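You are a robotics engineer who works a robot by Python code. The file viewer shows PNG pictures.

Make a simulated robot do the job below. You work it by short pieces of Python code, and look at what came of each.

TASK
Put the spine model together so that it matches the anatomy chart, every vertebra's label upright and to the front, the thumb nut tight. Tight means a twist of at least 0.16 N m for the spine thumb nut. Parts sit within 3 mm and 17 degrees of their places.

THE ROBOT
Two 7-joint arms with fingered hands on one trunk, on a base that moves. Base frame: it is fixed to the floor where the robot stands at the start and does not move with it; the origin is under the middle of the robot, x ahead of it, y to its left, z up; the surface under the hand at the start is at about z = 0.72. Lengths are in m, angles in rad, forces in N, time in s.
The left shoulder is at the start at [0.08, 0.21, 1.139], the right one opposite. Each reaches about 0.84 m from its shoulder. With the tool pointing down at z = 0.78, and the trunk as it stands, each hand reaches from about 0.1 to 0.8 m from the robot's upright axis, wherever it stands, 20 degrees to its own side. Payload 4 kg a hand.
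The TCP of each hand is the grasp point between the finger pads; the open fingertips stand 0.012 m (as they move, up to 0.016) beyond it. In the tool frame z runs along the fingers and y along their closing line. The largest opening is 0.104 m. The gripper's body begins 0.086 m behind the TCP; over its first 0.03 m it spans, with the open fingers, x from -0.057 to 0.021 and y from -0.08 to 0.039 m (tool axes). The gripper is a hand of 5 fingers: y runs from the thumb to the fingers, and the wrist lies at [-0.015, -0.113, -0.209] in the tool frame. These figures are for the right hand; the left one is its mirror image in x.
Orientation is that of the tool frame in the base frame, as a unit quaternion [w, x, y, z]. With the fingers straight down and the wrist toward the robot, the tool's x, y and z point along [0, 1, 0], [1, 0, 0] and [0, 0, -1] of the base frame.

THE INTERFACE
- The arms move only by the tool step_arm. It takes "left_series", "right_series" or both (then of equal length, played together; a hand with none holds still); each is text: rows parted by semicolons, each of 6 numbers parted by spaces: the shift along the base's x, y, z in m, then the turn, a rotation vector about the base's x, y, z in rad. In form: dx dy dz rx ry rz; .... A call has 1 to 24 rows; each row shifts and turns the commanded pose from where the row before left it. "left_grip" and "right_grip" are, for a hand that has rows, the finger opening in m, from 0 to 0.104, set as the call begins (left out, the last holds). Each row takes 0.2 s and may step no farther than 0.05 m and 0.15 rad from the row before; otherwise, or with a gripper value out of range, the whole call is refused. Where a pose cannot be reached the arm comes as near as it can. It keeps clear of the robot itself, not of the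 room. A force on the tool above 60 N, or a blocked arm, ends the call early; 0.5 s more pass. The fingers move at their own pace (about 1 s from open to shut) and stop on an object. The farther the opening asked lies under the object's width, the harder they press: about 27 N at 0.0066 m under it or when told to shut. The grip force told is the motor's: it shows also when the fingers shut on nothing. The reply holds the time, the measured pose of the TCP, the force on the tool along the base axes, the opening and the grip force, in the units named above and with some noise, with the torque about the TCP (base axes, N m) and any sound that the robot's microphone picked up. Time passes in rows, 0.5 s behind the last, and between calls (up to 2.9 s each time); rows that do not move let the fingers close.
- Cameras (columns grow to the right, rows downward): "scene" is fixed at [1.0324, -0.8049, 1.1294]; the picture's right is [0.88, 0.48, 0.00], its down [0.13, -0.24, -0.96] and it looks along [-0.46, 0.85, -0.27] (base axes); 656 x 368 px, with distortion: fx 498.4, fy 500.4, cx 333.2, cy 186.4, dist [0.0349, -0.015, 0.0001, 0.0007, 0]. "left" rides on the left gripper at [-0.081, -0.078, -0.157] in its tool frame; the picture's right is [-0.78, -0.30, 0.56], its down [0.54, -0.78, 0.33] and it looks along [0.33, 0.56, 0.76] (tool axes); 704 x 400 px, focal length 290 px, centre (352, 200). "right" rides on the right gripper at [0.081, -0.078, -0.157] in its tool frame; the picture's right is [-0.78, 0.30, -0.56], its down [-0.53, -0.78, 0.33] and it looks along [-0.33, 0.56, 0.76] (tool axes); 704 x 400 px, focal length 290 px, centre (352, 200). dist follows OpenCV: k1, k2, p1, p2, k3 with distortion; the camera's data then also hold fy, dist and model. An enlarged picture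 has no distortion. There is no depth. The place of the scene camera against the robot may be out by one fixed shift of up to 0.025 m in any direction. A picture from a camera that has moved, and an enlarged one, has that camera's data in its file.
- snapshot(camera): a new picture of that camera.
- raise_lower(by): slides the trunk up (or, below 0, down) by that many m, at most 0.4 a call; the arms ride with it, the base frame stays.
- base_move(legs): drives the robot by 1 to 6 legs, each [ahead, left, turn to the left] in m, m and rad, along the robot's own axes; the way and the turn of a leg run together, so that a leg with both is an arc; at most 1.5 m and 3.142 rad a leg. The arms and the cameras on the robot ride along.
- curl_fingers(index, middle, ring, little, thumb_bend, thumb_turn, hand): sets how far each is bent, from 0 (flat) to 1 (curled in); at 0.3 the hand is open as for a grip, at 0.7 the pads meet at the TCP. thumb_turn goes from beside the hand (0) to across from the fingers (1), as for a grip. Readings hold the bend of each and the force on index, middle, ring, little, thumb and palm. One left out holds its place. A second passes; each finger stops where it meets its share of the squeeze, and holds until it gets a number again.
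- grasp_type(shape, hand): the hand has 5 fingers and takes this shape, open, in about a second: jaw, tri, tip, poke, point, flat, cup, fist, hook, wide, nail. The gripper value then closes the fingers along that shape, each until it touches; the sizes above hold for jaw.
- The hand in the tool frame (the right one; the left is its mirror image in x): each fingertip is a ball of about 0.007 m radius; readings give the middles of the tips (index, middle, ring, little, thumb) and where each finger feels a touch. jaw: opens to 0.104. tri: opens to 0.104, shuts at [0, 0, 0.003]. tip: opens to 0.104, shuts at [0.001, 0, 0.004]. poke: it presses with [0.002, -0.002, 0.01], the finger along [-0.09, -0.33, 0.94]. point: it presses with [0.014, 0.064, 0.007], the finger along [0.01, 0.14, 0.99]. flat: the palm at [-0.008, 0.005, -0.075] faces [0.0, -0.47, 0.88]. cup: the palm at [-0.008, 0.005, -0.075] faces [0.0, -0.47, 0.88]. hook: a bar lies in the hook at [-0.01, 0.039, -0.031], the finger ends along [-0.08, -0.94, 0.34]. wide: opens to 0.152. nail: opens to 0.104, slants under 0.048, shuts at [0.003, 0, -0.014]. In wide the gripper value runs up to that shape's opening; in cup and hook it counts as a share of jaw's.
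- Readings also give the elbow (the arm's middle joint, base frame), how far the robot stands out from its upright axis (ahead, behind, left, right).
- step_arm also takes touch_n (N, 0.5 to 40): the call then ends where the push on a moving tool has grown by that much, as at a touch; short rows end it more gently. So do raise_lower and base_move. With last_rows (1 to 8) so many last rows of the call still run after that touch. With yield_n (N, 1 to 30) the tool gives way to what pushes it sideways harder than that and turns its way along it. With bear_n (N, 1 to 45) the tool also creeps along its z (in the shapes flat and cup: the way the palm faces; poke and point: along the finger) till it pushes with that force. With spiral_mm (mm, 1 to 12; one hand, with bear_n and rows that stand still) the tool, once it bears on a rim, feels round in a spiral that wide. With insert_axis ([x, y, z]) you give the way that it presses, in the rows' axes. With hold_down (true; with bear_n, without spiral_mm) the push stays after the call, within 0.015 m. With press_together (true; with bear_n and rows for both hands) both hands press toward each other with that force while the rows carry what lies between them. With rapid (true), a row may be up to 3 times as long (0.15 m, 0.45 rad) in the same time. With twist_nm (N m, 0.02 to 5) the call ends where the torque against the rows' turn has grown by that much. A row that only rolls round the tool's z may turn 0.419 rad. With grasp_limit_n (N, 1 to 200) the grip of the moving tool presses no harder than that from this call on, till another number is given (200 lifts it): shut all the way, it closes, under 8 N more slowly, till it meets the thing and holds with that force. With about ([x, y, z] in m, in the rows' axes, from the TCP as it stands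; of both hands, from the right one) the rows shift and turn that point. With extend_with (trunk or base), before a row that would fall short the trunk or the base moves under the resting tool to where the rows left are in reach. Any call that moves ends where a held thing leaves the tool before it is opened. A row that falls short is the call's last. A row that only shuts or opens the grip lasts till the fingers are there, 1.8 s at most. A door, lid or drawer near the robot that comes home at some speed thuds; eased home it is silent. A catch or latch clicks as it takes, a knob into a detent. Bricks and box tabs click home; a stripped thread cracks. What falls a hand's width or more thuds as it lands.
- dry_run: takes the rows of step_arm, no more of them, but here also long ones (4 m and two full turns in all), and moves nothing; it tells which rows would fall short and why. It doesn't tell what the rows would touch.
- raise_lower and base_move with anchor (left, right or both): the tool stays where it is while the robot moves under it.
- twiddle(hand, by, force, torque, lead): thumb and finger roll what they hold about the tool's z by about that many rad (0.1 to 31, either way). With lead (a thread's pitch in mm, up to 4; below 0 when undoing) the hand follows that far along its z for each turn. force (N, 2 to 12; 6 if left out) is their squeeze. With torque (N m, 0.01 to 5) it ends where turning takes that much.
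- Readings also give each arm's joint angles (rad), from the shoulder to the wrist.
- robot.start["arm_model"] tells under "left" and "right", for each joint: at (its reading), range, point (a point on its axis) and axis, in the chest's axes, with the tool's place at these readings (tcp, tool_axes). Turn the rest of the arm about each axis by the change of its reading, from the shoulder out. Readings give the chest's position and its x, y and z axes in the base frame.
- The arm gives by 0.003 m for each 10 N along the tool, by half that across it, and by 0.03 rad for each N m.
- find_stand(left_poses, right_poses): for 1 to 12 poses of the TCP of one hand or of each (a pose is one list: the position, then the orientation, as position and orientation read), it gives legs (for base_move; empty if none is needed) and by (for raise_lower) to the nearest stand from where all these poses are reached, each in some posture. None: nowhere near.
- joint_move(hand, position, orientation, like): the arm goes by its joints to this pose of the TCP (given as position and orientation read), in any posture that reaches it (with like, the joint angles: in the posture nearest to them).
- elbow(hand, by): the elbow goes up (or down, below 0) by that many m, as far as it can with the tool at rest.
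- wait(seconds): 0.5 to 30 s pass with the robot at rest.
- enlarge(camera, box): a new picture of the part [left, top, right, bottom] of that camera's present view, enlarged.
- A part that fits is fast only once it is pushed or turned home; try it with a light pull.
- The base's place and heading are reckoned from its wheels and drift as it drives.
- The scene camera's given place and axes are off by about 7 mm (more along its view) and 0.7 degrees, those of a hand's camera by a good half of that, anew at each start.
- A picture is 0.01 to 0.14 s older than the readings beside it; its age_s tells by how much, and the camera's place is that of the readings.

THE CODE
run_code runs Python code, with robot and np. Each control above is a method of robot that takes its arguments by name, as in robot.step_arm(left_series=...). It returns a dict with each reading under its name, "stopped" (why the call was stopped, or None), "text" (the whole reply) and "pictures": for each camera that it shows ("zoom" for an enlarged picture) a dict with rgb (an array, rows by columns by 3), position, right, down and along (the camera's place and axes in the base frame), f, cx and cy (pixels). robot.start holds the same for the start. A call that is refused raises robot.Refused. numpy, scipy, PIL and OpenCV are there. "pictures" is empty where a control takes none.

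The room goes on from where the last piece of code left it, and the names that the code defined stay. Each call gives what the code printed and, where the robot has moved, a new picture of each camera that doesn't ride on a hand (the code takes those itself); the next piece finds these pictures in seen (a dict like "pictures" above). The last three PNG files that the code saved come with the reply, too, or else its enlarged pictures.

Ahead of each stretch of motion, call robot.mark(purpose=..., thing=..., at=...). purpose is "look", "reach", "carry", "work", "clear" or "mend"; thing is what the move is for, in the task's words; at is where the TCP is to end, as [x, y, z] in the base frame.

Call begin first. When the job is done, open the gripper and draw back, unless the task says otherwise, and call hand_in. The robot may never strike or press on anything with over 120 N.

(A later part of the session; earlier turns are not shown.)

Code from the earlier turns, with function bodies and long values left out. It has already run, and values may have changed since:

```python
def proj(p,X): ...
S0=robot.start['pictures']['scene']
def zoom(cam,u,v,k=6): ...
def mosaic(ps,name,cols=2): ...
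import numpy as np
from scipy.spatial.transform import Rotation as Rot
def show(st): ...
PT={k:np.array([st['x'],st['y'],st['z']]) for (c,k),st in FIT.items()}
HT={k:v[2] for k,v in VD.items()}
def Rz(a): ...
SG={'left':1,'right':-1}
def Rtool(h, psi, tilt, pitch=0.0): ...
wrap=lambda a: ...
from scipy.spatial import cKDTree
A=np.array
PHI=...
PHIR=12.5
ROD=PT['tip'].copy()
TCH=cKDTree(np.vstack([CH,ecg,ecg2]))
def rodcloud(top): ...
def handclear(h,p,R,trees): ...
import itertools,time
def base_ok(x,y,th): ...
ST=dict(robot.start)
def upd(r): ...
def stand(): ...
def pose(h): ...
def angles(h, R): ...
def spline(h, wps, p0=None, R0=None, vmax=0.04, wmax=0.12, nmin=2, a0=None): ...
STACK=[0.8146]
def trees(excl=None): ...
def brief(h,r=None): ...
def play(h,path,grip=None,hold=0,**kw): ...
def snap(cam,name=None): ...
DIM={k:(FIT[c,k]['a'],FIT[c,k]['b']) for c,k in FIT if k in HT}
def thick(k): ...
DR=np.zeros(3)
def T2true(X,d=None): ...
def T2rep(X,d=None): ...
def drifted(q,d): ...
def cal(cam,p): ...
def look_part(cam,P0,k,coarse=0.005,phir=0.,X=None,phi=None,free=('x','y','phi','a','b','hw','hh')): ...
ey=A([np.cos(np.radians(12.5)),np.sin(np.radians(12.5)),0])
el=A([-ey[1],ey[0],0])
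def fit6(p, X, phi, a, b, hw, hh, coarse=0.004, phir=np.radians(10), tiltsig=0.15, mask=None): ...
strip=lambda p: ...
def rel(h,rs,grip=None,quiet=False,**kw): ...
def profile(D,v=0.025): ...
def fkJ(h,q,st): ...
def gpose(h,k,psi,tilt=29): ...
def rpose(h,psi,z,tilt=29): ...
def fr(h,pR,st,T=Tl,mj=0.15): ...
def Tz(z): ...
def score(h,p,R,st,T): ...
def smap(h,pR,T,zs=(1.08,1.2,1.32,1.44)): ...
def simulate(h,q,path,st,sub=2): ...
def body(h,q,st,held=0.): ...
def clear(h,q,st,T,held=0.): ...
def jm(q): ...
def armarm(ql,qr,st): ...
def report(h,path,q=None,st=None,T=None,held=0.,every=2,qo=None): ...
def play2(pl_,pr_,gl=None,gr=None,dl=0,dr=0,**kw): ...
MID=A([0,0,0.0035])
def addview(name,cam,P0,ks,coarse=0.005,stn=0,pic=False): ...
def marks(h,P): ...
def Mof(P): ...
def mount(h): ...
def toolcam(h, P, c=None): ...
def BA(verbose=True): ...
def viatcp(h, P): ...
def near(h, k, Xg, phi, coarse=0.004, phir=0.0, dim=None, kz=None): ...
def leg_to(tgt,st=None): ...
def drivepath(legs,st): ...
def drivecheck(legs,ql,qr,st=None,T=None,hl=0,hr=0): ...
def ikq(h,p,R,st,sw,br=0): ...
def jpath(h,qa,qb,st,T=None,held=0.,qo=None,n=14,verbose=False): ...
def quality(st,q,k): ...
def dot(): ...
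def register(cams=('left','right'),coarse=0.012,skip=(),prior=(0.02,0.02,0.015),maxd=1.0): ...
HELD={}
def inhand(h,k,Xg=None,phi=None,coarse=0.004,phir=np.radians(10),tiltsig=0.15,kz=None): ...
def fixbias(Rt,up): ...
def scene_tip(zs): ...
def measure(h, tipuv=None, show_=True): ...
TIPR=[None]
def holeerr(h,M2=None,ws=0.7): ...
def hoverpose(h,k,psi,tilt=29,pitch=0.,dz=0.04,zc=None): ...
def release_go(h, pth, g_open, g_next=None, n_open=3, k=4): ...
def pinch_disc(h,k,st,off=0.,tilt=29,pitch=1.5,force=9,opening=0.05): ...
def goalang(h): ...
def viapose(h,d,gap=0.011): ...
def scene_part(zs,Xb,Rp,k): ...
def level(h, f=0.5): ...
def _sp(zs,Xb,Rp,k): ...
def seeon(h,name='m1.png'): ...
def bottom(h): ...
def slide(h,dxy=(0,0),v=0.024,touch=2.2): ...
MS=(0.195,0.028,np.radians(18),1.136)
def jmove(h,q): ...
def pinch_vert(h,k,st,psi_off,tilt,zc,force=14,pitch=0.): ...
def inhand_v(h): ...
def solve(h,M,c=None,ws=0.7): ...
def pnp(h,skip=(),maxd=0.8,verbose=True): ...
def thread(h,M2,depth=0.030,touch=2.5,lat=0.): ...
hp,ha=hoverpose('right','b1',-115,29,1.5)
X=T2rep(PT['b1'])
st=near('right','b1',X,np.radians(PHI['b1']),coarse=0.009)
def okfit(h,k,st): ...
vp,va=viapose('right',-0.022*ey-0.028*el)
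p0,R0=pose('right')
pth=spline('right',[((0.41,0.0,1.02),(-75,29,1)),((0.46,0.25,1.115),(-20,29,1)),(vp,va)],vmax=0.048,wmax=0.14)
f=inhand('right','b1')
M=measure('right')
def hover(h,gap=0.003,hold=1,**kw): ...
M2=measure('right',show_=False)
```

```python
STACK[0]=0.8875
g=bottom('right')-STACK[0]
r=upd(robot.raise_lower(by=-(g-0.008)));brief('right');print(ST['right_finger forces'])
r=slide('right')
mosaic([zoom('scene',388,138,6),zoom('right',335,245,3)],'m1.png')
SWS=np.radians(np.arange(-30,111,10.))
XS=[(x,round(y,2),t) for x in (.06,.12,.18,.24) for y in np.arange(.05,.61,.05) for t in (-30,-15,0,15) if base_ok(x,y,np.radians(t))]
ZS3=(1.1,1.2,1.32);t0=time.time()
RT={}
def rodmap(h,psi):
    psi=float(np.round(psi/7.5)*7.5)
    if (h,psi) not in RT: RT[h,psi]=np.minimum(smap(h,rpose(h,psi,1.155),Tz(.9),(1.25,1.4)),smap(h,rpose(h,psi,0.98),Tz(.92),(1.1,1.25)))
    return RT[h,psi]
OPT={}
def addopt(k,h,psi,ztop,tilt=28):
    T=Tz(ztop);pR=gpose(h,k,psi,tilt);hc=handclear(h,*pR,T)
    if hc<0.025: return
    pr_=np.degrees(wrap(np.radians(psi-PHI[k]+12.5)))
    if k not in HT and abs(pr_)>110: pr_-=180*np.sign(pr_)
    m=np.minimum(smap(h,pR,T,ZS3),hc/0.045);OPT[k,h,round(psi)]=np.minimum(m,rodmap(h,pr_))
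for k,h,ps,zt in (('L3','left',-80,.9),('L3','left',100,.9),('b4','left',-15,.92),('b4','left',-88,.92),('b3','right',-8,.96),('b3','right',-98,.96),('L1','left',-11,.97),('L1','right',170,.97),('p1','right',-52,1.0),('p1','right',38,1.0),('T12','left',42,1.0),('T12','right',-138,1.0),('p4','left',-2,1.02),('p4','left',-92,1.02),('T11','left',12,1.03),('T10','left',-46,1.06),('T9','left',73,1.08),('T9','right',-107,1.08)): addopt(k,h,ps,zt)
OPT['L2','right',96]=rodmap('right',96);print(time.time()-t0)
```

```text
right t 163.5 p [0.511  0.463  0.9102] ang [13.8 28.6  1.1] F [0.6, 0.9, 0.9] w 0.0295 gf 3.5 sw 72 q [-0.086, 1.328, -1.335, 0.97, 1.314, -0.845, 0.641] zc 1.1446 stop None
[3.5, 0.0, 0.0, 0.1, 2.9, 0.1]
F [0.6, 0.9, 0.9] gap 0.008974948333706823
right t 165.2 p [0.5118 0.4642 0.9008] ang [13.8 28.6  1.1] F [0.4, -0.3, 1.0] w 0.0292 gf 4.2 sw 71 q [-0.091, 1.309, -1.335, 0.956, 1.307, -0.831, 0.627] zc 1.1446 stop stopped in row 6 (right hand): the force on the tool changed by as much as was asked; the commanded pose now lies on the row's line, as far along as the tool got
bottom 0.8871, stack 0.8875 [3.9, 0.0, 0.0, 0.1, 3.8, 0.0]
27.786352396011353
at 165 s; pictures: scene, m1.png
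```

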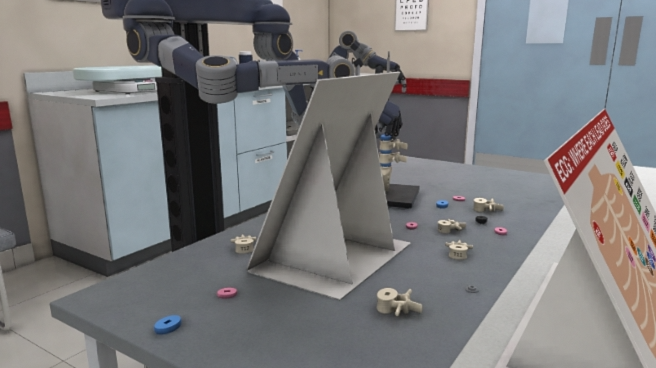

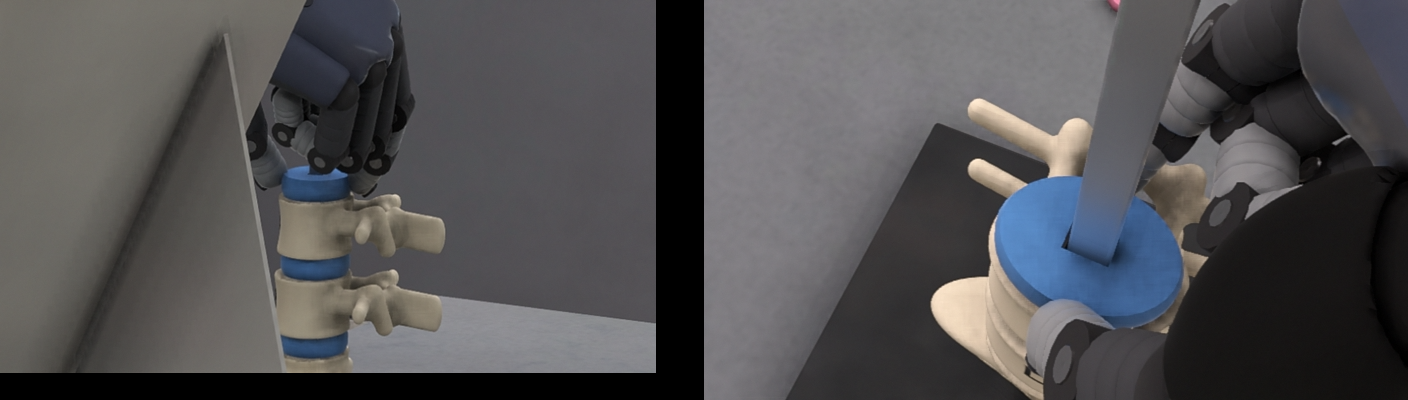

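```python
STACK[0]=0.8975
t0=time.time()
for k,zt in (('p2',1.05),('p3',1.07)):
    for h in SG:
        for off in (-90,-60,-30,0,30,60,90): addopt(k,h,PHI[k]+off,zt)
print(time.time()-t0)
def best(k,i): 
    o=[(v[i],kk) for kk,v in OPT.items() if kk[0]==k];return max(o)
ks=['L3','b4','L2','b3','L1','p1','T12','p4','T11','p2','T10','p3','T9']
B=A([[best(k,i)[0] for k in ks] for i in range(len(XS))])
def top(sel,n=4):
    idx=[ks.index(k) for k in sel];m=B[:,idx].min(1)+0.01*B[:,idx].mean(1)
    print(sel)
    for i in np.argsort(-m)[:n]: print('  ',tuple(map(float,XS[i])),'%.2f'%m[i],' '.join('%s:%s%d=%.1f'%(k,best(k,i)[1][1][0],best(k,i)[1][2],best(k,i)[0]) for k in sel))
top(['L3','b4']);top(['L3','b4','L2','b3']);top(['L3','b4','L2','b3','L1','p1','T12','p4'],3);top(['L2','b3','L1','p1','T12','p4','T11'],3);top(['L1','p1','T12','p4','T11'],3);top(['p2','T10','p3','T9'],3);top(['T11','p2','T10','p3','T9'],2);top(['T11','p3'],2);top(['T11','p2'],2)
```

```text
16.813886404037476
['L3', 'b4']
   (0.24, 0.6, -15.0) 1.21 L3:l-80=1.2 b4:l-88=1.2
   (0.18, 0.6, -30.0) 1.21 L3:l-80=1.2 b4:l-88=1.2
   (0.24, 0.55, -15.0) 1.15 L3:l-80=1.1 b4:l-88=1.1
   (0.18, 0.55, -30.0) 1.14 L3:l-80=1.1 b4:l-88=1.1
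['L3', 'b4', 'L2', 'b3']
   (0.24, 0.3, 0.0) 0.51 L3:l-80=0.5 b4:l-88=1.2 L2:r96=1.0 b3:r-8=0.7
   (0.24, 0.35, -15.0) 0.38 L3:l-80=0.7 b4:l-88=0.7 L2:r96=1.2 b3:r-8=0.4
   (0.24, 0.3, -15.0) 0.29 L3:l-80=0.3 b4:l-88=0.3 L2:r96=1.2 b3:r-8=1.2
   (0.24, 0.55, -15.0) 0.21 L3:l-80=1.1 b4:l-88=1.1 L2:r96=1.2 b3:r-98=0.2
['L3', 'b4', 'L2', 'b3', 'L1', 'p1', 'T12', 'p4']
   (0.24, 0.3, 0.0) 0.51 L3:l-80=0.5 b4:l-88=1.2 L2:r96=1.0 b3:r-8=0.7 L1:r170=0.8 p1:r-52=1.2 T12:l42=0.7 p4:l-2=1.2
   (0.18, 0.5, -15.0) 0.21 L3:l-80=0.5 b4:l-88=1.2 L2:r96=1.2 b3:r-98=0.2 L1:l-11=1.2 p1:r-52=0.9 T12:r-138=1.2 p4:l-2=1.2
   (0.18, 0.5, -30.0) 0.21 L3:l-80=1.0 b4:l-88=1.0 L2:r96=1.2 b3:r-98=0.2 L1:l-11=0.8 p1:r-52=1.2 T12:r-138=1.2 p4:l-2=1.0
['L2', 'b3', 'L1', 'p1', 'T12', 'p4', 'T11']
   (0.12, 0.25, 0.0) 1.02 L2:r96=1.2 b3:r-8=1.1 L1:l-11=1.2 p1:r-52=1.2 T12:l42=1.2 p4:l-2=1.2 T11:l12=1.0
   (0.18, 0.3, 0.0) 0.89 L2:r96=1.2 b3:r-8=1.0 L1:l-11=0.9 p1:r-52=1.2 T12:l42=0.9 p4:l-2=1.2 T11:l12=1.0
   (0.12, 0.3, 0.0) 0.84 L2:r96=1.2 b3:r-8=1.0 L1:l-11=1.2 p1:r38=1.2 T12:l42=1.1 p4:l-2=1.2 T11:l12=0.8
['L1', 'p1', 'T12', 'p4', 'T11']
   (0.12, 0.25, 0.0) 1.02 L1:l-11=1.2 p1:r-52=1.2 T12:l42=1.2 p4:l-2=1.2 T11:l12=1.0
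   (0.06, 0.3, -15.0) 0.99 L1:l-11=1.2 p1:r-52=1.2 T12:l42=1.2 p4:l-2=1.2 T11:l12=1.0
   (0.18, 0.15, 15.0) 0.98 L1:l-11=1.1 p1:r38=1.1 T12:l42=1.0 p4:l-2=1.1 T11:l12=1.0
['p2', 'T10', 'p3', 'T9']
   (0.18, 0.4, -15.0) 0.61 p2:l-85=0.9 T10:l-46=1.2 p3:l-36=0.6 T9:r-107=0.9
   (0.12, 0.45, -30.0) 0.61 p2:r-55=0.9 T10:l-46=1.1 p3:l-36=0.6 T9:l73=0.6
   (0.24, 0.35, 0.0) 0.61 p2:l-85=0.8 T10:l-46=1.2 p3:l-36=0.6 T9:r-107=1.0
['T11', 'p2', 'T10', 'p3', 'T9']
   (0.18, 0.35, -15.0) 0.52 T11:l12=0.5 p2:l-55=0.6 T10:l-46=1.1 p3:l-36=0.6 T9:l73=1.1
   (0.24, 0.3, 0.0) 0.50 T11:l12=0.6 p2:l-55=0.8 T10:l-46=1.1 p3:l-36=0.5 T9:l73=1.2
['T11', 'p3']
   (0.12, 0.1, 0.0) 0.75 T11:l12=0.7 p3:l54=0.7
   (0.18, 0.1, 15.0) 0.66 T11:l12=0.8 p3:l54=0.7
['T11', 'p2']
   (0.12, 0.2, 0.0) 0.99 T11:l12=1.0 p2:r-55=1.0
   (0.06, 0.3, -15.0) 0.99 T11:l12=1.0 p2:r-55=1.2
at 165 s; pictures: none, as the robot has not moved
```

```python
def tostand(S): return [leg_to((*T2rep([*S[:2],0])[:2],S[2]-DR[2]))]
def rw(v,st=None):
    st=st or stand();return A([st[0],st[1],st[3]])+Rz(st[2])@A(v,float)
N1=(0.21,0.56,np.radians(-20),stand()[3]);print(base_ok(*N1[:3]))
p0,R0=pose('right');th=np.degrees(stand()[2])
pa=spline('right',[(p0-0.05*el+[0,0,0.03],angles('right',R0)),((0.43,0.2,0.93),(5,28,0)),(rw((0.37,-0.52,-0.23)),(th+0,26,0))],vmax=0.045);Qa=report('right',pa,every=4)
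legs=tostand(N1);drivecheck(legs,ST['left_joint angles'],Qa[-1])
drivecheck([leg_to(MS,N1)],ST['left_joint angles'],Qa[-1],st=N1)
pl_,Rl_=fkJ('left',ST['left_joint angles'],N1)[:2];print(pl_,angles('left',Rl_))
hp=A([*PT['L3'][:2],0.7196+0.017+0.036]);ha=(-78,27,0);hp=hp-Rtool('left',*ha)@MID
pb=spline('left',[((0.78,0.72,0.89),(-35,20,-5)),(hp,ha),(hp-[0,0,0.036],ha)],pl_,Rl_);Qb=report('left',pb,ST['left_joint angles'],N1,every=4,qo=Qa[-1])
S2=(*N1[:3],N1[3]+0.19);pc,Rc=fkJ('left',Qb[-1],S2)[:2]
pd=spline('left',[((0.68,0.50,1.10),(-76,27,0)),(A([ROD[0],ROD[1],1.155])+0.04*ey,(-75,27,0)),(A([ROD[0],ROD[1],1.11]),(-75,27,0))],pc,Rc);Qd=report('left',pd,Qb[-1],S2,every=3,qo=Qa[-1])
print(clear('left',Qd[-1],(*N1[:3],S2[3]-0.195),trees()),clear('right',Qa[-1],(*N1[:3],S2[3]-0.195),trees()))
```

```text
True
 0 [0.517 0.45  0.913] [14. 29.  1.] sw   71 clr [0.17  0.038 0.207 0.015] jm 0.84 (2) err 0.000 aa 0.27
 4 [0.486 0.299 0.931] [10. 28.  0.] sw   68 clr [0.222 0.069 0.081 0.128] jm 0.88 (2) err 0.000 aa 0.27
 8 [0.402 0.15  0.929] [ 3. 28. -0.] sw   65 clr [0.29  0.126 0.12  0.296] jm 0.95 (6) err 0.000 aa 0.27
12 [0.308 0.007 0.926] [-5. 27. -0.] sw   61 clr [0.314 0.208 0.197 0.466] jm 0.50 (1) err 0.000 aa 0.27
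16 [ 0.199 -0.125  0.919] [-12.  26.  -0.] sw   57 clr [0.354 0.308 0.289 0.631] jm 0.20 (1) err 0.000 aa 0.27
19 [ 0.131 -0.194  0.915] [-16.  26.  -0.] sw   52 clr [0.384 0.382 0.359 0.724] jm 0.14 (1) err 0.000 aa 0.27
rows 20 min clr arm,hand,fing-chart,fing-rod [0.17  0.038 0.079 0.015] jm 0.14 aa 0.27 end sw 52 [ 1.73  1.1  -1.06  1.28  1.65 -1.53 -0.42]
end [ 0.214  0.555 -0.364  1.145] base ok True left [0.077 0.306 0.671 0.342] right [0.251 0.15  0.13  0.511]
end [0.195 0.028 0.314 1.145] base ok True left [0.077 0.176 0.493 0.222] right [0.183 0.096 0.074 0.529]
[0.7015 0.9581 0.9853] [ 15.27    10.1492 -15.0707]
 0 [0.708 0.946 0.981] [ 13.  11. -14.] sw   13 clr [0.075 0.373 0.746 0.44 ] jm 0.29 (1) err 0.000 aa 0.27
 4 [0.757 0.841 0.942] [-10.  15.  -9.] sw   17 clr [0.078 0.344 0.664 0.373] jm 0.35 (6) err 0.000 aa 0.27
 8 [0.78 0.72 0.89] [-35.  20.  -5.] sw   23 clr [0.087 0.306 0.553 0.301] jm 0.41 (6) err 0.000 aa 0.27
12 [0.778 0.588 0.846] [-60.  24.  -2.] sw   30 clr [0.109 0.236 0.43  0.222] jm 0.46 (6) err 0.000 aa 0.27
16 [0.776 0.494 0.757] [-78.  27.  -0.] sw   37 clr [0.136 0.19  0.35  0.203] jm 0.57 (6) err 0.000 aa 0.27
17 [0.776 0.494 0.74 ] [-78.  27.  -0.] sw   37 clr [0.128 0.186 0.349 0.209] jm 0.60 (6) err 0.000 aa 0.27
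rows 18 min clr arm,hand,fing-chart,fing-rod [0.075 0.186 0.349 0.197] jm 0.29 aa 0.27 end sw 37 [ 0.38  0.92 -0.78  0.63  1.39 -1.41 -0.93]
 0 [0.772 0.495 0.947] [-78.  27.  -0.] sw   37 clr [0.232 0.235 0.317 0.197] jm 0.57 (6) err 0.000 aa 0.27
 3 [0.728 0.5   1.046] [-77.  27.  -0.] sw   34 clr [0.254 0.225 0.287 0.208] jm 0.41 (6) err 0.000 aa 0.27
 6 [0.643 0.497 1.123] [-76.  27.  -0.] sw   33 clr [0.247 0.151 0.275 0.126] jm 0.31 (6) err 0.000 aa 0.27
 9 [0.535 0.481 1.15 ] [-75.  27.  -0.] sw   35 clr [0.215 0.078 0.282 0.036] jm 0.34 (6) err 0.000 aa 0.27
11 [0.509 0.474 1.11 ] [-75.  27.  -0.] sw   32 clr [0.179 0.033 0.277 0.018] jm 0.39 (6) err 0.000 aa 0.25
rows 12 min clr arm,hand,fing-chart,fing-rod [0.179 0.033 0.275 0.018] jm 0.31 aa 0.25 end sw 32 [ 0.77  0.63 -1.12  2.12  1.23 -1.62  0.18]
[0.0754 0.011  0.2479 0.0118] [0.2489 0.1429 0.1232 0.5019]
at 165 s; pictures: none, as the robot has not moved
```

```python
robot.mark(purpose='clear',thing='thick (blue) disc, third',at=[float(x) for x in pa[-1][0]])
r=release_go('right',pa,0.052)
robot.mark(purpose='reach',thing='vertebra L3',at=[0.776,0.494,0.74])
drivecheck(legs,ST['left_joint angles'],ST['right_joint angles'])
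r=upd(robot.base_move(legs=legs));brief('left');print(stand(),r['stopped'])
register(coarse=0.016)
hp,ha=hoverpose('left','L3',-78,27,0,dz=0.036,zc=0.017)
pb=spline('left',[(T2rep([0.78,0.72,0.89]),(-35,20,-5)),(hp,ha)],vmax=0.045);Qb=report('left',pb,every=0)
mosaic([snap('left'),zoom('scene',388,138,6)],'m1.png')
```

```text
right t 171.9 p [ 0.1311 -0.1947  0.913 ] ang [-16.2  26.2   0.1] F [0.3, 0.1, -0.2] w 0.0518 gf 0.1 sw 58 q [1.756, 1.161, -1.176, 1.279, 1.747, -1.454, -0.426] zc 1.146 stop None
end [ 0.214  0.555 -0.364  1.146] base ok True left [0.078 0.306 0.67  0.341] right [0.251 0.148 0.128 0.511]
left t 174.5 p [0.7099 0.9457 0.9852] ang [ 14.6  10.  -14.8] F [0.5, -0.5, 0.2] w 0.0611 gf 0.1 sw 14 q [1.632, 0.639, -0.428, 2.002, 0.82, -1.672, -0.035] zc 1.1451 stop None
(0.212, 0.5607, -0.361, 1.1451) None
right T12 d [-3.7  0.3] dphi 0.1; right T9 d [-2.1  0.5] dphi -0.4; 
drift [-0.002   0.0099  0.0204] res mm [-0.1 -0.1  0.1  0.1]
rows 16 min clr arm,hand,fing-chart,fing-rod [0.074 0.193 0.337 0.199] jm 0.30 aa 0.27 end sw 37 [ 0.38  0.95 -0.77  0.71  1.39 -1.46 -0.84]
at 175 s; pictures: scene, dot.png, m1.png
```

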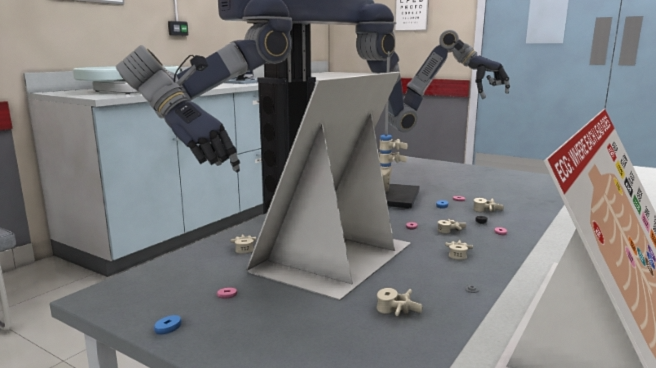

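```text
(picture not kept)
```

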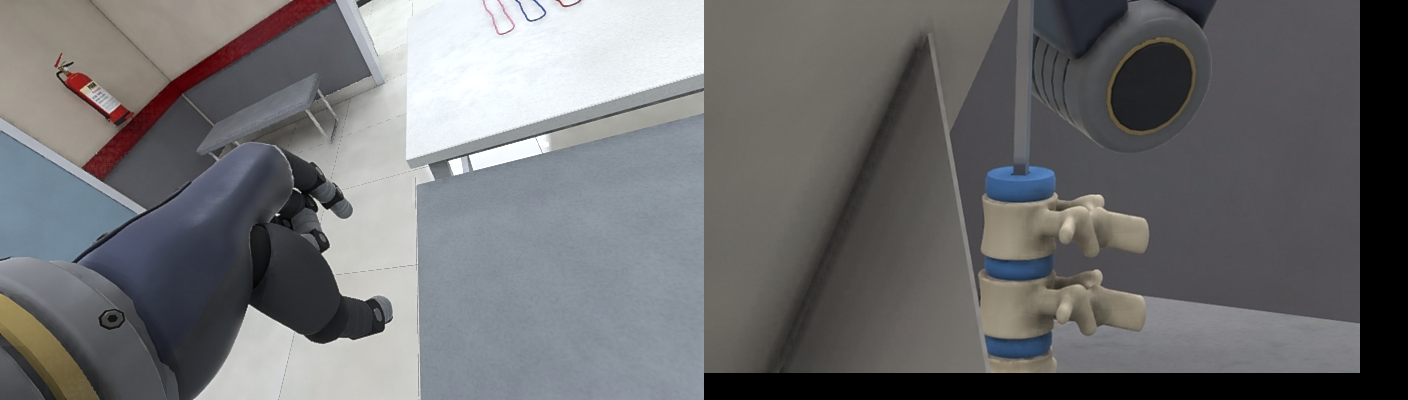

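```python
r=play('left',pb,grip=0.068,hold=1)
register(cams=('left',),coarse=0.008,prior=(0.01,0.01,0.003))
X=T2rep(PT['L3']);st=near('left','L3',X,np.radians(PHI['L3']),coarse=0.006);print(show(st),(A([st['x'],st['y']])-X[:2])*1e3,okfit('left','L3',st))
mosaic([st['im'],zoom('scene',485,190,6)],'m1.png')
```

```text
left t 178.8 p [0.7775 0.4799 0.7737] ang [-79.3  27.4  -0.1] F [0.2, 0.1, 0.3] w 0.068 gf 0.0 sw 36 q [0.396, 0.939, -0.754, 0.712, 1.374, -1.478, -0.859] zc 1.1444 stop None
left L3 d [-0.4 -1.4] dphi 0.0; left T9 d [-3.9 -5. ] dphi -1.6; left b4 d [-1.  -1.9] dphi -0.0; left p2 d [-0.7 -3.1] dphi 0.5; left p4 d [-1.  -1.5] dphi 0.6; 
drift [-0.0009  0.0124  0.0189] res mm [ 0.7  0.8 -3.1 -2.4  0.   0.3  0.1 -0.8  0.1  0.8]
x 0.7753 y 0.4786 z 0.7453 phi 8.3 2a 45.5 2b 33.2 hole 10.9 x 7.5 med 0.16 [0.0687 2.3025] True
at 179 s; pictures: scene, dot.png, m1.png
```

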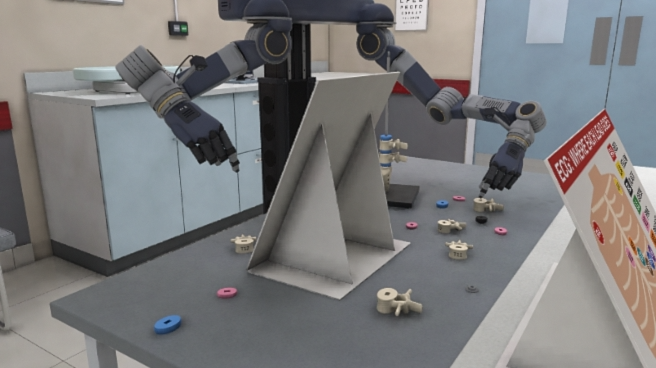

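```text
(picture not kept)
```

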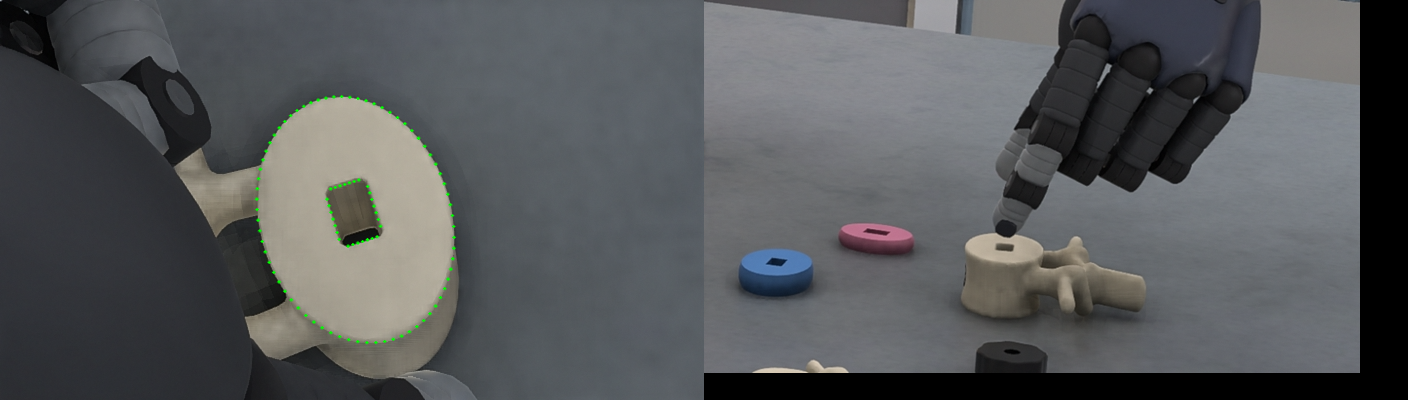

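```python
s2=pinch_vert('left','L3',st,2,27,0.017)
mosaic([s2['im'],zoom('scene',485,195,6)],'m1.png')
```

```text
err [-0.7151 -0.0697 -1.2815] F [-0.6, 0.6, 0.7] [0.0, 0.0, 0.0, 0.1, 0.0, 0.1]
left t 182.8 p [0.7779 0.4781 0.7411] ang [-79.3  26.8   0.2] F [0.4, 0.4, -0.8] w 0.039 gf 14.4 sw 38 q [0.368, 0.927, -0.782, 0.616, 1.396, -1.412, -0.944] zc 1.1447 stop None
[14.3, 0.1, 0.0, 0.0, 14.2, 0.0] [[-0.0007, 0.0216, 0.0051], None, None, None, [0.0006, -0.0232, 0.003]]
x 0.7760 y 0.4787 z 0.7449 phi 5.2 2a 45.8 2b 33.7 hole 11.5 x 7.8 med 0.24
in tool [-0.0033 -0.001  -0.0026]
at 183 s; pictures: scene, m1.png
```

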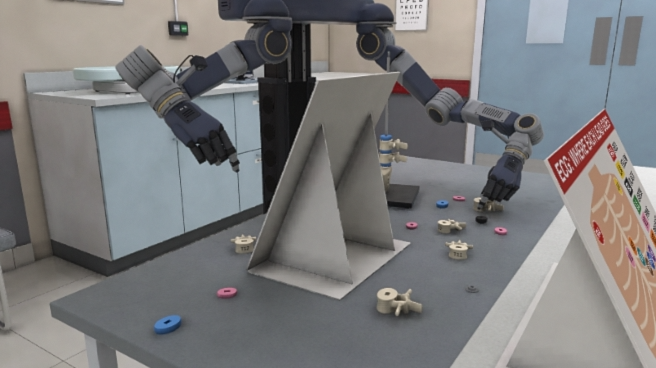

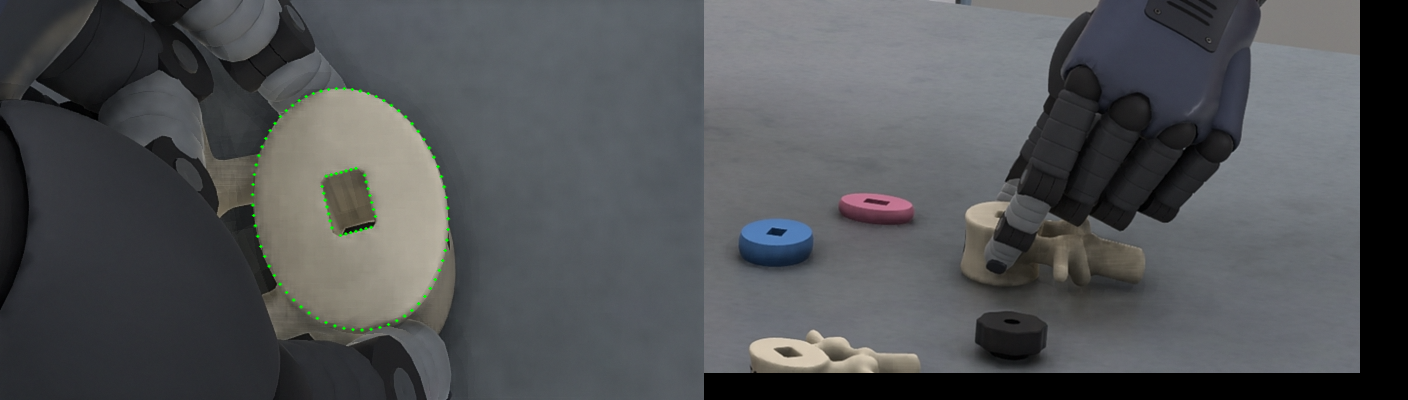

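```python
def holding(h,n=1.): return min(ST[h+'_finger forces'][0],ST[h+'_finger forces'][4])>n
robot.mark(purpose='carry',thing='vertebra L3 onto the rod',at=[0.509,0.474,0.918])
r=upd(robot.raise_lower(by=0.185));assert holding('left')
s_=inhand_v('left');vp,va=viapose('left',0.033*ey);print(vp,va)
pd=spline('left',[(T2rep([0.66,0.49,1.11]),(-75,27,0)),(vp,va)],vmax=0.045);Qd=report('left',pd,held=0.02,every=0)
r=play('left',pd,hold=1)
s_=inhand_v('left');M=measure('left')
```

```text
moved in hand: -0.46 -0.20 mm, 1.2 deg; size 0.996 0.995
[0.544  0.4683 1.1573] [-74.3515  26.8258   0.1905]
rows 10 min clr arm,hand,fing-chart,fing-rod [0.213 0.089 0.252 0.029] jm 0.32 aa 0.27 end sw 36 [ 0.63  0.83 -0.91  2.02  1.38 -1.67  0.28]
left t 188.3 p [0.5426 0.4682 1.1582] ang [-74.7  26.7  -0. ] F [-0.3, 1.1, -0.5] w 0.037 gf 13.6 sw 31 q [0.602, 0.77, -0.82, 2.042, 1.349, -1.747, 0.248] zc 1.3305 stop None
moved in hand: 0.70 -0.18 mm, -1.6 deg; size 1.001 0.995
scene: bottom over tip 14.1 mm, right of tip 30.56 mm, slope 0.50 deg, tip moved -0.4 px | by hand: 11.9, 31.88
tip predicted at [168. 129.] in the crop
at 188 s; pictures: scene, m1.png
```

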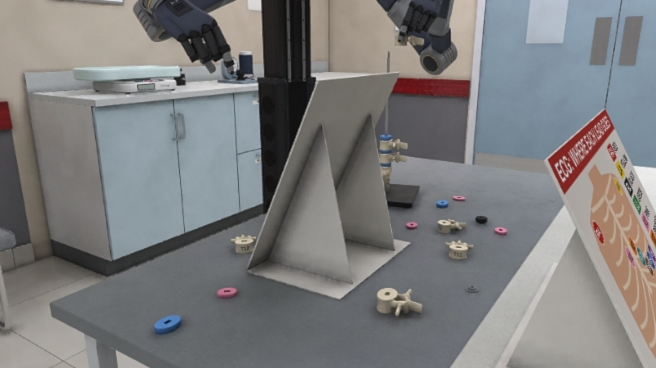

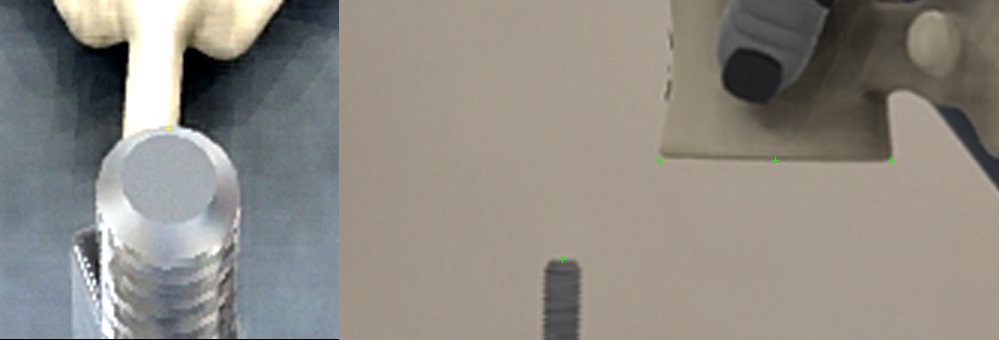

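```python
def insert(h,M,c,depth,**kw):
    solve(h,M,c);hover(h,**kw)
    M2=measure(h,show_=False)
    if abs(M2['ds'])<0.0022 and 0.0008<M2['dz']<0.006 and abs(M2['sl'])<4:
        r=thread(h,M2,depth);seeon(h);return r
    mosaic([M2['ims']],'m1.png',1);print('NOT threaded');return M2
r=insert('left',M,(169,178),0.032)
```

```text
tip [0.5094 0.4632 1.1226] vs expected [ 0.1  1.3 -2.2] scene disagrees by 0.48 mm
turn deg [ 0.4 -0.4  2. ]
left t 189.3 p [0.5114 0.4634 1.1474] ang [-72.6  26.4   0.3] F [0.0, 0.2, 0.6] w 0.037 gf 14.2 sw 29 q [0.599, 0.691, -0.881, 2.159, 1.25, -1.737, 0.339] zc 1.3305 stop None
err mm [-0.   0.1  0.3] [13.7, 0.0, 0.1, 0.0, 13.7, 0.0]
scene: bottom over tip 3.5 mm, right of tip -0.49 mm, slope 0.00 deg, tip moved 0.6 px | by hand: 1.1, 0.92
tip predicted at [171. 126.] in the crop
correct mm [0.37 0.14]
left t 192.0 p [0.5121 0.4648 1.1126] ang [-72.7  26.4   0.3] F [0.0, -1.7, -1.3] w 0.0363 gf 13.7 sw 27 q [0.686, 0.562, -0.983, 2.147, 1.152, -1.703, 0.211] zc 1.3301 stop None
hole - tip mm [  0.33   1.25 -31.51] [14.2, 0.1, 0.0, 0.0, 13.0, 0.1]
at 192 s; pictures: scene, m1.png
```

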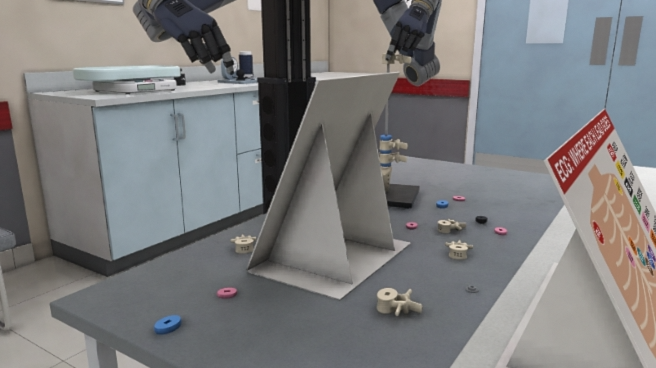

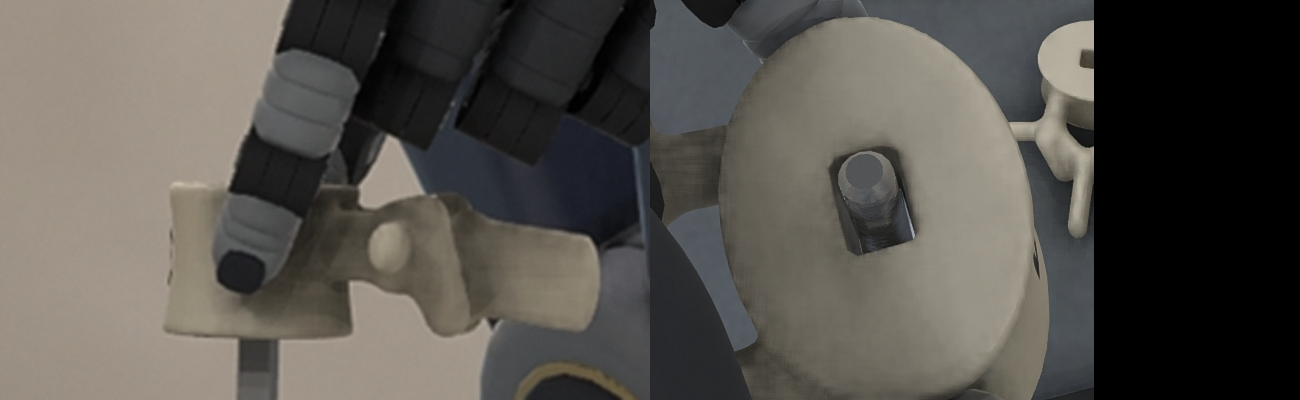

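```python
def bottom(h):
    p,R=pose(h);H=HELD[h];return (p+R@H['t']-(R@H['R'])[:,2]*thick(H['k']))[2]+0.5*(ROD[2]-TIPR[0][2])
def seat(h,zmin=1.12):
    g=bottom(h)-STACK[0]-0.009;by=min(g,stand()[3]-zmin)
    if by>0.02: r=upd(robot.raise_lower(by=-float(by)));print('trunk',r['stopped'],ST[h+'_ft_force'],ST[h+'_finger forces'])
    r=slide(h);u=proj(cal('scene',S0),[ROD[0],ROD[1],STACK[0]-0.005])[0];v=proj(viatcp(h,snap(h)),pose(h)[0])[0]
    mosaic([np.asarray(zoom('scene',u[0],u[1],6)['rgb'])[:,180:500],np.asarray(zoom(h,v[0],v[1],3.5)['rgb'])[:,130:574]],'m1.png');return r
r=seat('left')
p0,R0=pose('left');hp,ha=hoverpose('left','b4',-86,28,1.0)
pth=spline('left',[(p0+[0,0,0.028]+0.01*ey,angles('left',R0)),(p0+[0,0,0.035]+0.085*ey,(-78,27,0)),(hp+[-.015,0,0.09],(-85,28,1)),(hp,ha)],vmax=0.04)
Q=report('left',pth,every=2,T=[TCH,cKDTree(rodcloud(0.915))])
```

```text
trunk None [-0.3, -1.0, -0.6] [14.4, 0.0, 0.0, 0.1, 12.9, 0.0]
F [-0.3, -1.0, -0.6] gap 0.009798148238322701
left t 196.3 p [0.5119 0.4644 0.9177] ang [-72.6  26.4   0.2] F [0.3, -1.1, 0.5] w 0.0361 gf 14.0 sw 25 q [0.7, 0.527, -0.998, 2.14, 1.124, -1.7, 0.18] zc 1.1429 stop stopped in row 5 (left hand): the force on the tool changed by as much as was asked; the commanded pose now lies on the row's line, as far along as the tool got
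bottom 0.8973, stack 0.8975 [13.9, 0.1, 0.0, 0.0, 13.4, 0.0]
 0 [0.515 0.465 0.934] [-73.  26.   0.] sw   29 clr [0.077 0.014 0.24  0.008] jm 0.33 (6) err 0.000 aa 0.24
 2 [0.574 0.48  0.952] [-76.  27.   0.] sw   34 clr [0.109 0.073 0.249 0.041] jm 0.32 (6) err 0.000 aa 0.27
 4 [0.636 0.472 0.923] [-82.  28.   0.] sw   39 clr [0.129 0.101 0.247 0.057] jm 0.37 (6) err 0.000 aa 0.27
 6 [0.668 0.459 0.856] [-85.  28.   1.] sw   40 clr [0.125 0.108 0.252 0.086] jm 0.45 (6) err 0.000 aa 0.27
 8 [0.68  0.459 0.79 ] [-87.  28.   1.] sw   41 clr [0.114 0.118 0.27  0.103] jm 0.52 (6) err 0.000 aa 0.27
 9 [0.681 0.459 0.773] [-87.  28.   1.] sw   41 clr [0.111 0.111 0.274 0.11 ] jm 0.55 (6) err 0.000 aa 0.27
rows 10 min clr arm,hand,fing-chart,fing-rod [0.077 0.014 0.24  0.008] jm 0.32 aa 0.24 end sw 41 [ 0.5   0.8  -1.    1.1   1.41 -1.46 -0.67]
at 196 s; pictures: scene, m1.png
```

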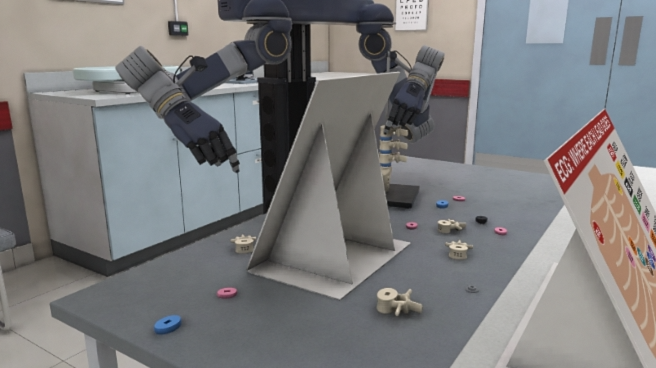

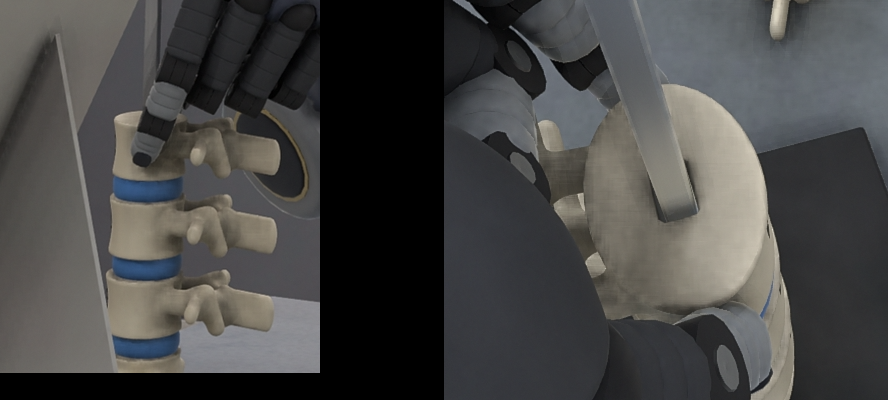

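```python
STACK[0]=0.8973+HT['L3']
robot.mark(purpose='reach',thing='thick (blue) disc, fourth (after letting go of L3)',at=[float(x) for x in hp-[0,0,0.04]])
r=release_go('left',pth,0.062)
X=T2rep(PT['b4']);st=near('left','b4',X,np.radians(PHI['b4']),coarse=0.007);print(show(st),(A([st['x'],st['y']])-X[:2])*1e3)
assert okfit('left','b4',st)
f=pinch_disc('left','b4',st,off=90,tilt=28,pitch=1.0,force=8,opening=0.062)
mosaic([f['im'],zoom('scene',442,195,6)],'m1.png')
```

```text
left t 200.2 p [0.6822 0.4597 0.7735] ang [-87.1  28.1   1.3] F [-0.3, 0.0, 0.3] w 0.0642 gf 0.1 sw 35 q [0.478, 0.754, -0.878, 1.11, 1.321, -1.534, -0.693] zc 1.1441 stop None
x 0.6805 y 0.4602 z 0.7296 phi 1.1 2a 41.6 2b 30.7 hole 11.0 x 7.0 med 0.18 [1.301  0.7985]
target [0.6822 0.4602 0.7315] -88.93658044021332
left t 202.8 p [0.6846 0.4601 0.733 ] ang [-88.5  28.    1.1] F [-0.3, 0.6, 0.5] w 0.0644 gf 0.0 sw 37 q [0.447, 0.744, -0.901, 0.976, 1.337, -1.466, -0.822] zc 1.1456 stop stopped in row 5 (left hand): the force on the tool changed by as much as was asked; the commanded pose now lies on the row's line, as far along as the tool got
[0.0, 0.1, 0.0, 0.0, 0.0, 0.1]
left t 205.3 p [0.6847 0.4601 0.7331] ang [-88.5  28.    1.1] F [0.6, -0.3, -0.6] w 0.0386 gf 3.5 sw 37 q [0.447, 0.744, -0.901, 0.977, 1.337, -1.466, -0.822] zc 1.1457 stop None
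[3.2, 0.0, 0.0, 0.1, 3.1, 0.0] [[-0.0008, 0.0197, 0.0046], None, None, None, [-0.0009, -0.0225, 0.004]]
top [0.68   0.4621 0.7304] phi 1.4 tilt x 0.3 y 0.2 med 0.24 n 157
in tool [-0.0028 -0.0021  0.0047]
at 205 s; pictures: scene, m1.png
```

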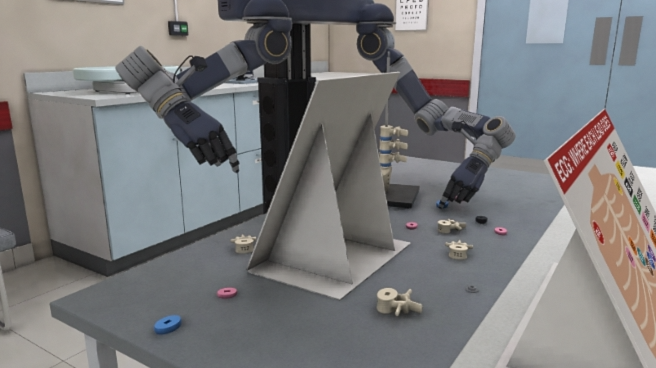

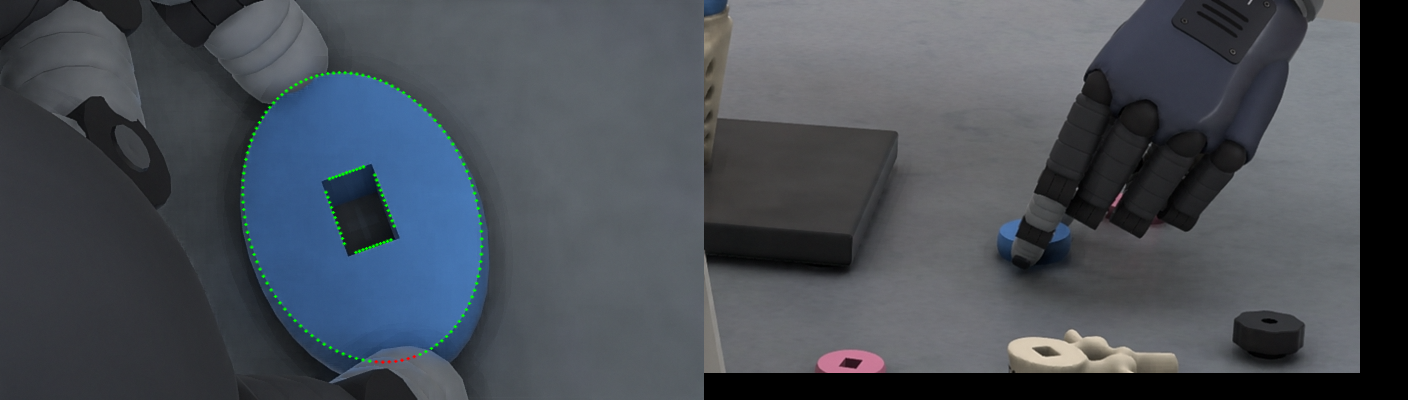

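```python
robot.mark(purpose='carry',thing='thick (blue) disc, fourth, onto the rod',at=[0.509,0.474,0.937])
r=upd(robot.raise_lower(by=0.17));print(ST['left_finger forces'],r['stopped']);assert holding('left')
f=inhand('left','b4');level('left');vp,va=viapose('left',0.030*ey);print(vp,va)
pd=spline('left',[(T2rep([0.63,0.485,1.10]),(-80,28,1)),(vp,va)],vmax=0.04);Qd=report('left',pd,held=0.025,every=0)
r=play('left',pd,hold=1);print(ST['left_finger forces'])
f=inhand('left','b4');level('left');M=measure('left')
```

```text
[3.1, 0.0, 0.0, 0.1, 3.1, 0.1] None
top [0.6796 0.4608 0.8993] phi 1.1 tilt x 0.1 y -0.2 med 0.20 n 157
in tool [-0.0027 -0.0021  0.0049]
[0.5436 0.4668 1.1488] [-78.2855  28.1012   1.02  ]
rows 10 min clr arm,hand,fing-chart,fing-rod [0.209 0.083 0.24  0.019] jm 0.31 aa 0.27 end sw 38 [ 0.61  0.89 -0.91  1.96  1.46 -1.67  0.25]
left t 210.6 p [0.5439 0.4692 1.1498] ang [-78.7  28.2   1.1] F [-0.7, 0.3, -1.2] w 0.0397 gf 3.4 sw 32 q [0.564, 0.819, -0.798, 1.976, 1.422, -1.77, 0.223] zc 1.3148 stop None
[2.9, 0.1, 0.0, 0.0, 3.0, 0.1]
top [0.5389 0.4703 1.1472] phi 10.3 tilt x 0.2 y 1.1 med 0.25 n 157
in tool [-0.0029 -0.002   0.0045]
scene: bottom over tip 11.9 mm, right of tip 28.37 mm, slope 0.00 deg, tip moved -0.1 px | by hand: 12.4, 30.56
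tip predicted at [171. 129.] in the crop
at 211 s; pictures: scene, m1.png
```

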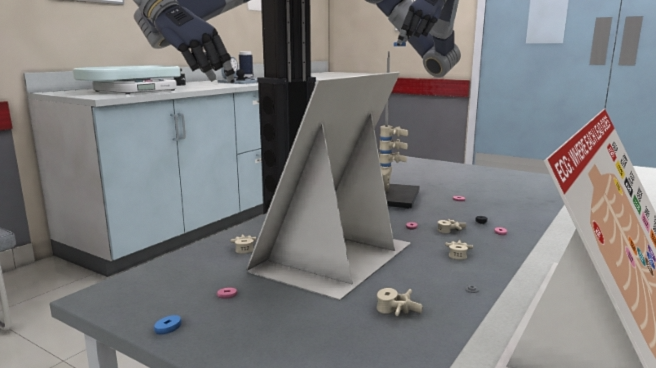

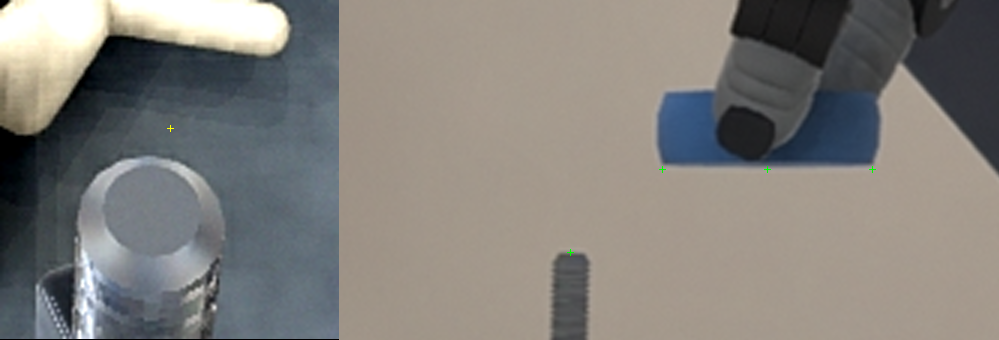

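```python
def scene_part(zs,Xb,Rp,k):
    Rl=Rz(np.arctan2(Rp[1,0],Rp[0,0]));uv,sl,lr=_sp(zs,Xb,Rl,k)
    if k not in HT: uv=uv-[0,0.5]
    return uv,sl,lr
M=measure('left',show_=False)
r=insert('left',M,(152,210),0.026)
```

```text
scene: bottom over tip 12.7 mm, right of tip 28.34 mm, slope 0.25 deg, tip moved -0.1 px | by hand: 12.4, 30.56
tip predicted at [171. 129.] in the crop
tip [0.5107 0.4652 1.1245] vs expected [ 1.4  3.2 -0.3] scene disagrees by -0.25 mm
turn deg [-0.2 -0.3  1.1]
left t 211.8 p [0.5146 0.4621 1.1412] ang [-77.3  27.7   0.9] F [-0.3, -0.7, -0.4] w 0.0395 gf 3.3 sw 31 q [0.56, 0.75, -0.845, 2.082, 1.347, -1.751, 0.297] zc 1.3148 stop None
err mm [-1.  -2.   1.1] [2.9, 0.0, 0.1, 0.1, 3.0, 0.0]
scene: bottom over tip 3.9 mm, right of tip -0.43 mm, slope 0.00 deg, tip moved 0.6 px | by hand: 3.8, 0.74
tip predicted at [168. 126.] in the crop
correct mm [0.32 0.12]
left t 214.2 p [0.5158 0.4631 1.1108] ang [-77.4  27.7   1. ] F [0.2, 0.1, -0.5] w 0.0398 gf 3.7 sw 28 q [0.606, 0.644, -0.906, 2.075, 1.264, -1.733, 0.197] zc 1.3147 stop None
hole - tip mm [  0.88   0.9  -26.31] [2.3, 0.0, 0.1, 0.1, 3.2, 0.0]
at 214 s; pictures: scene, m1.png
```

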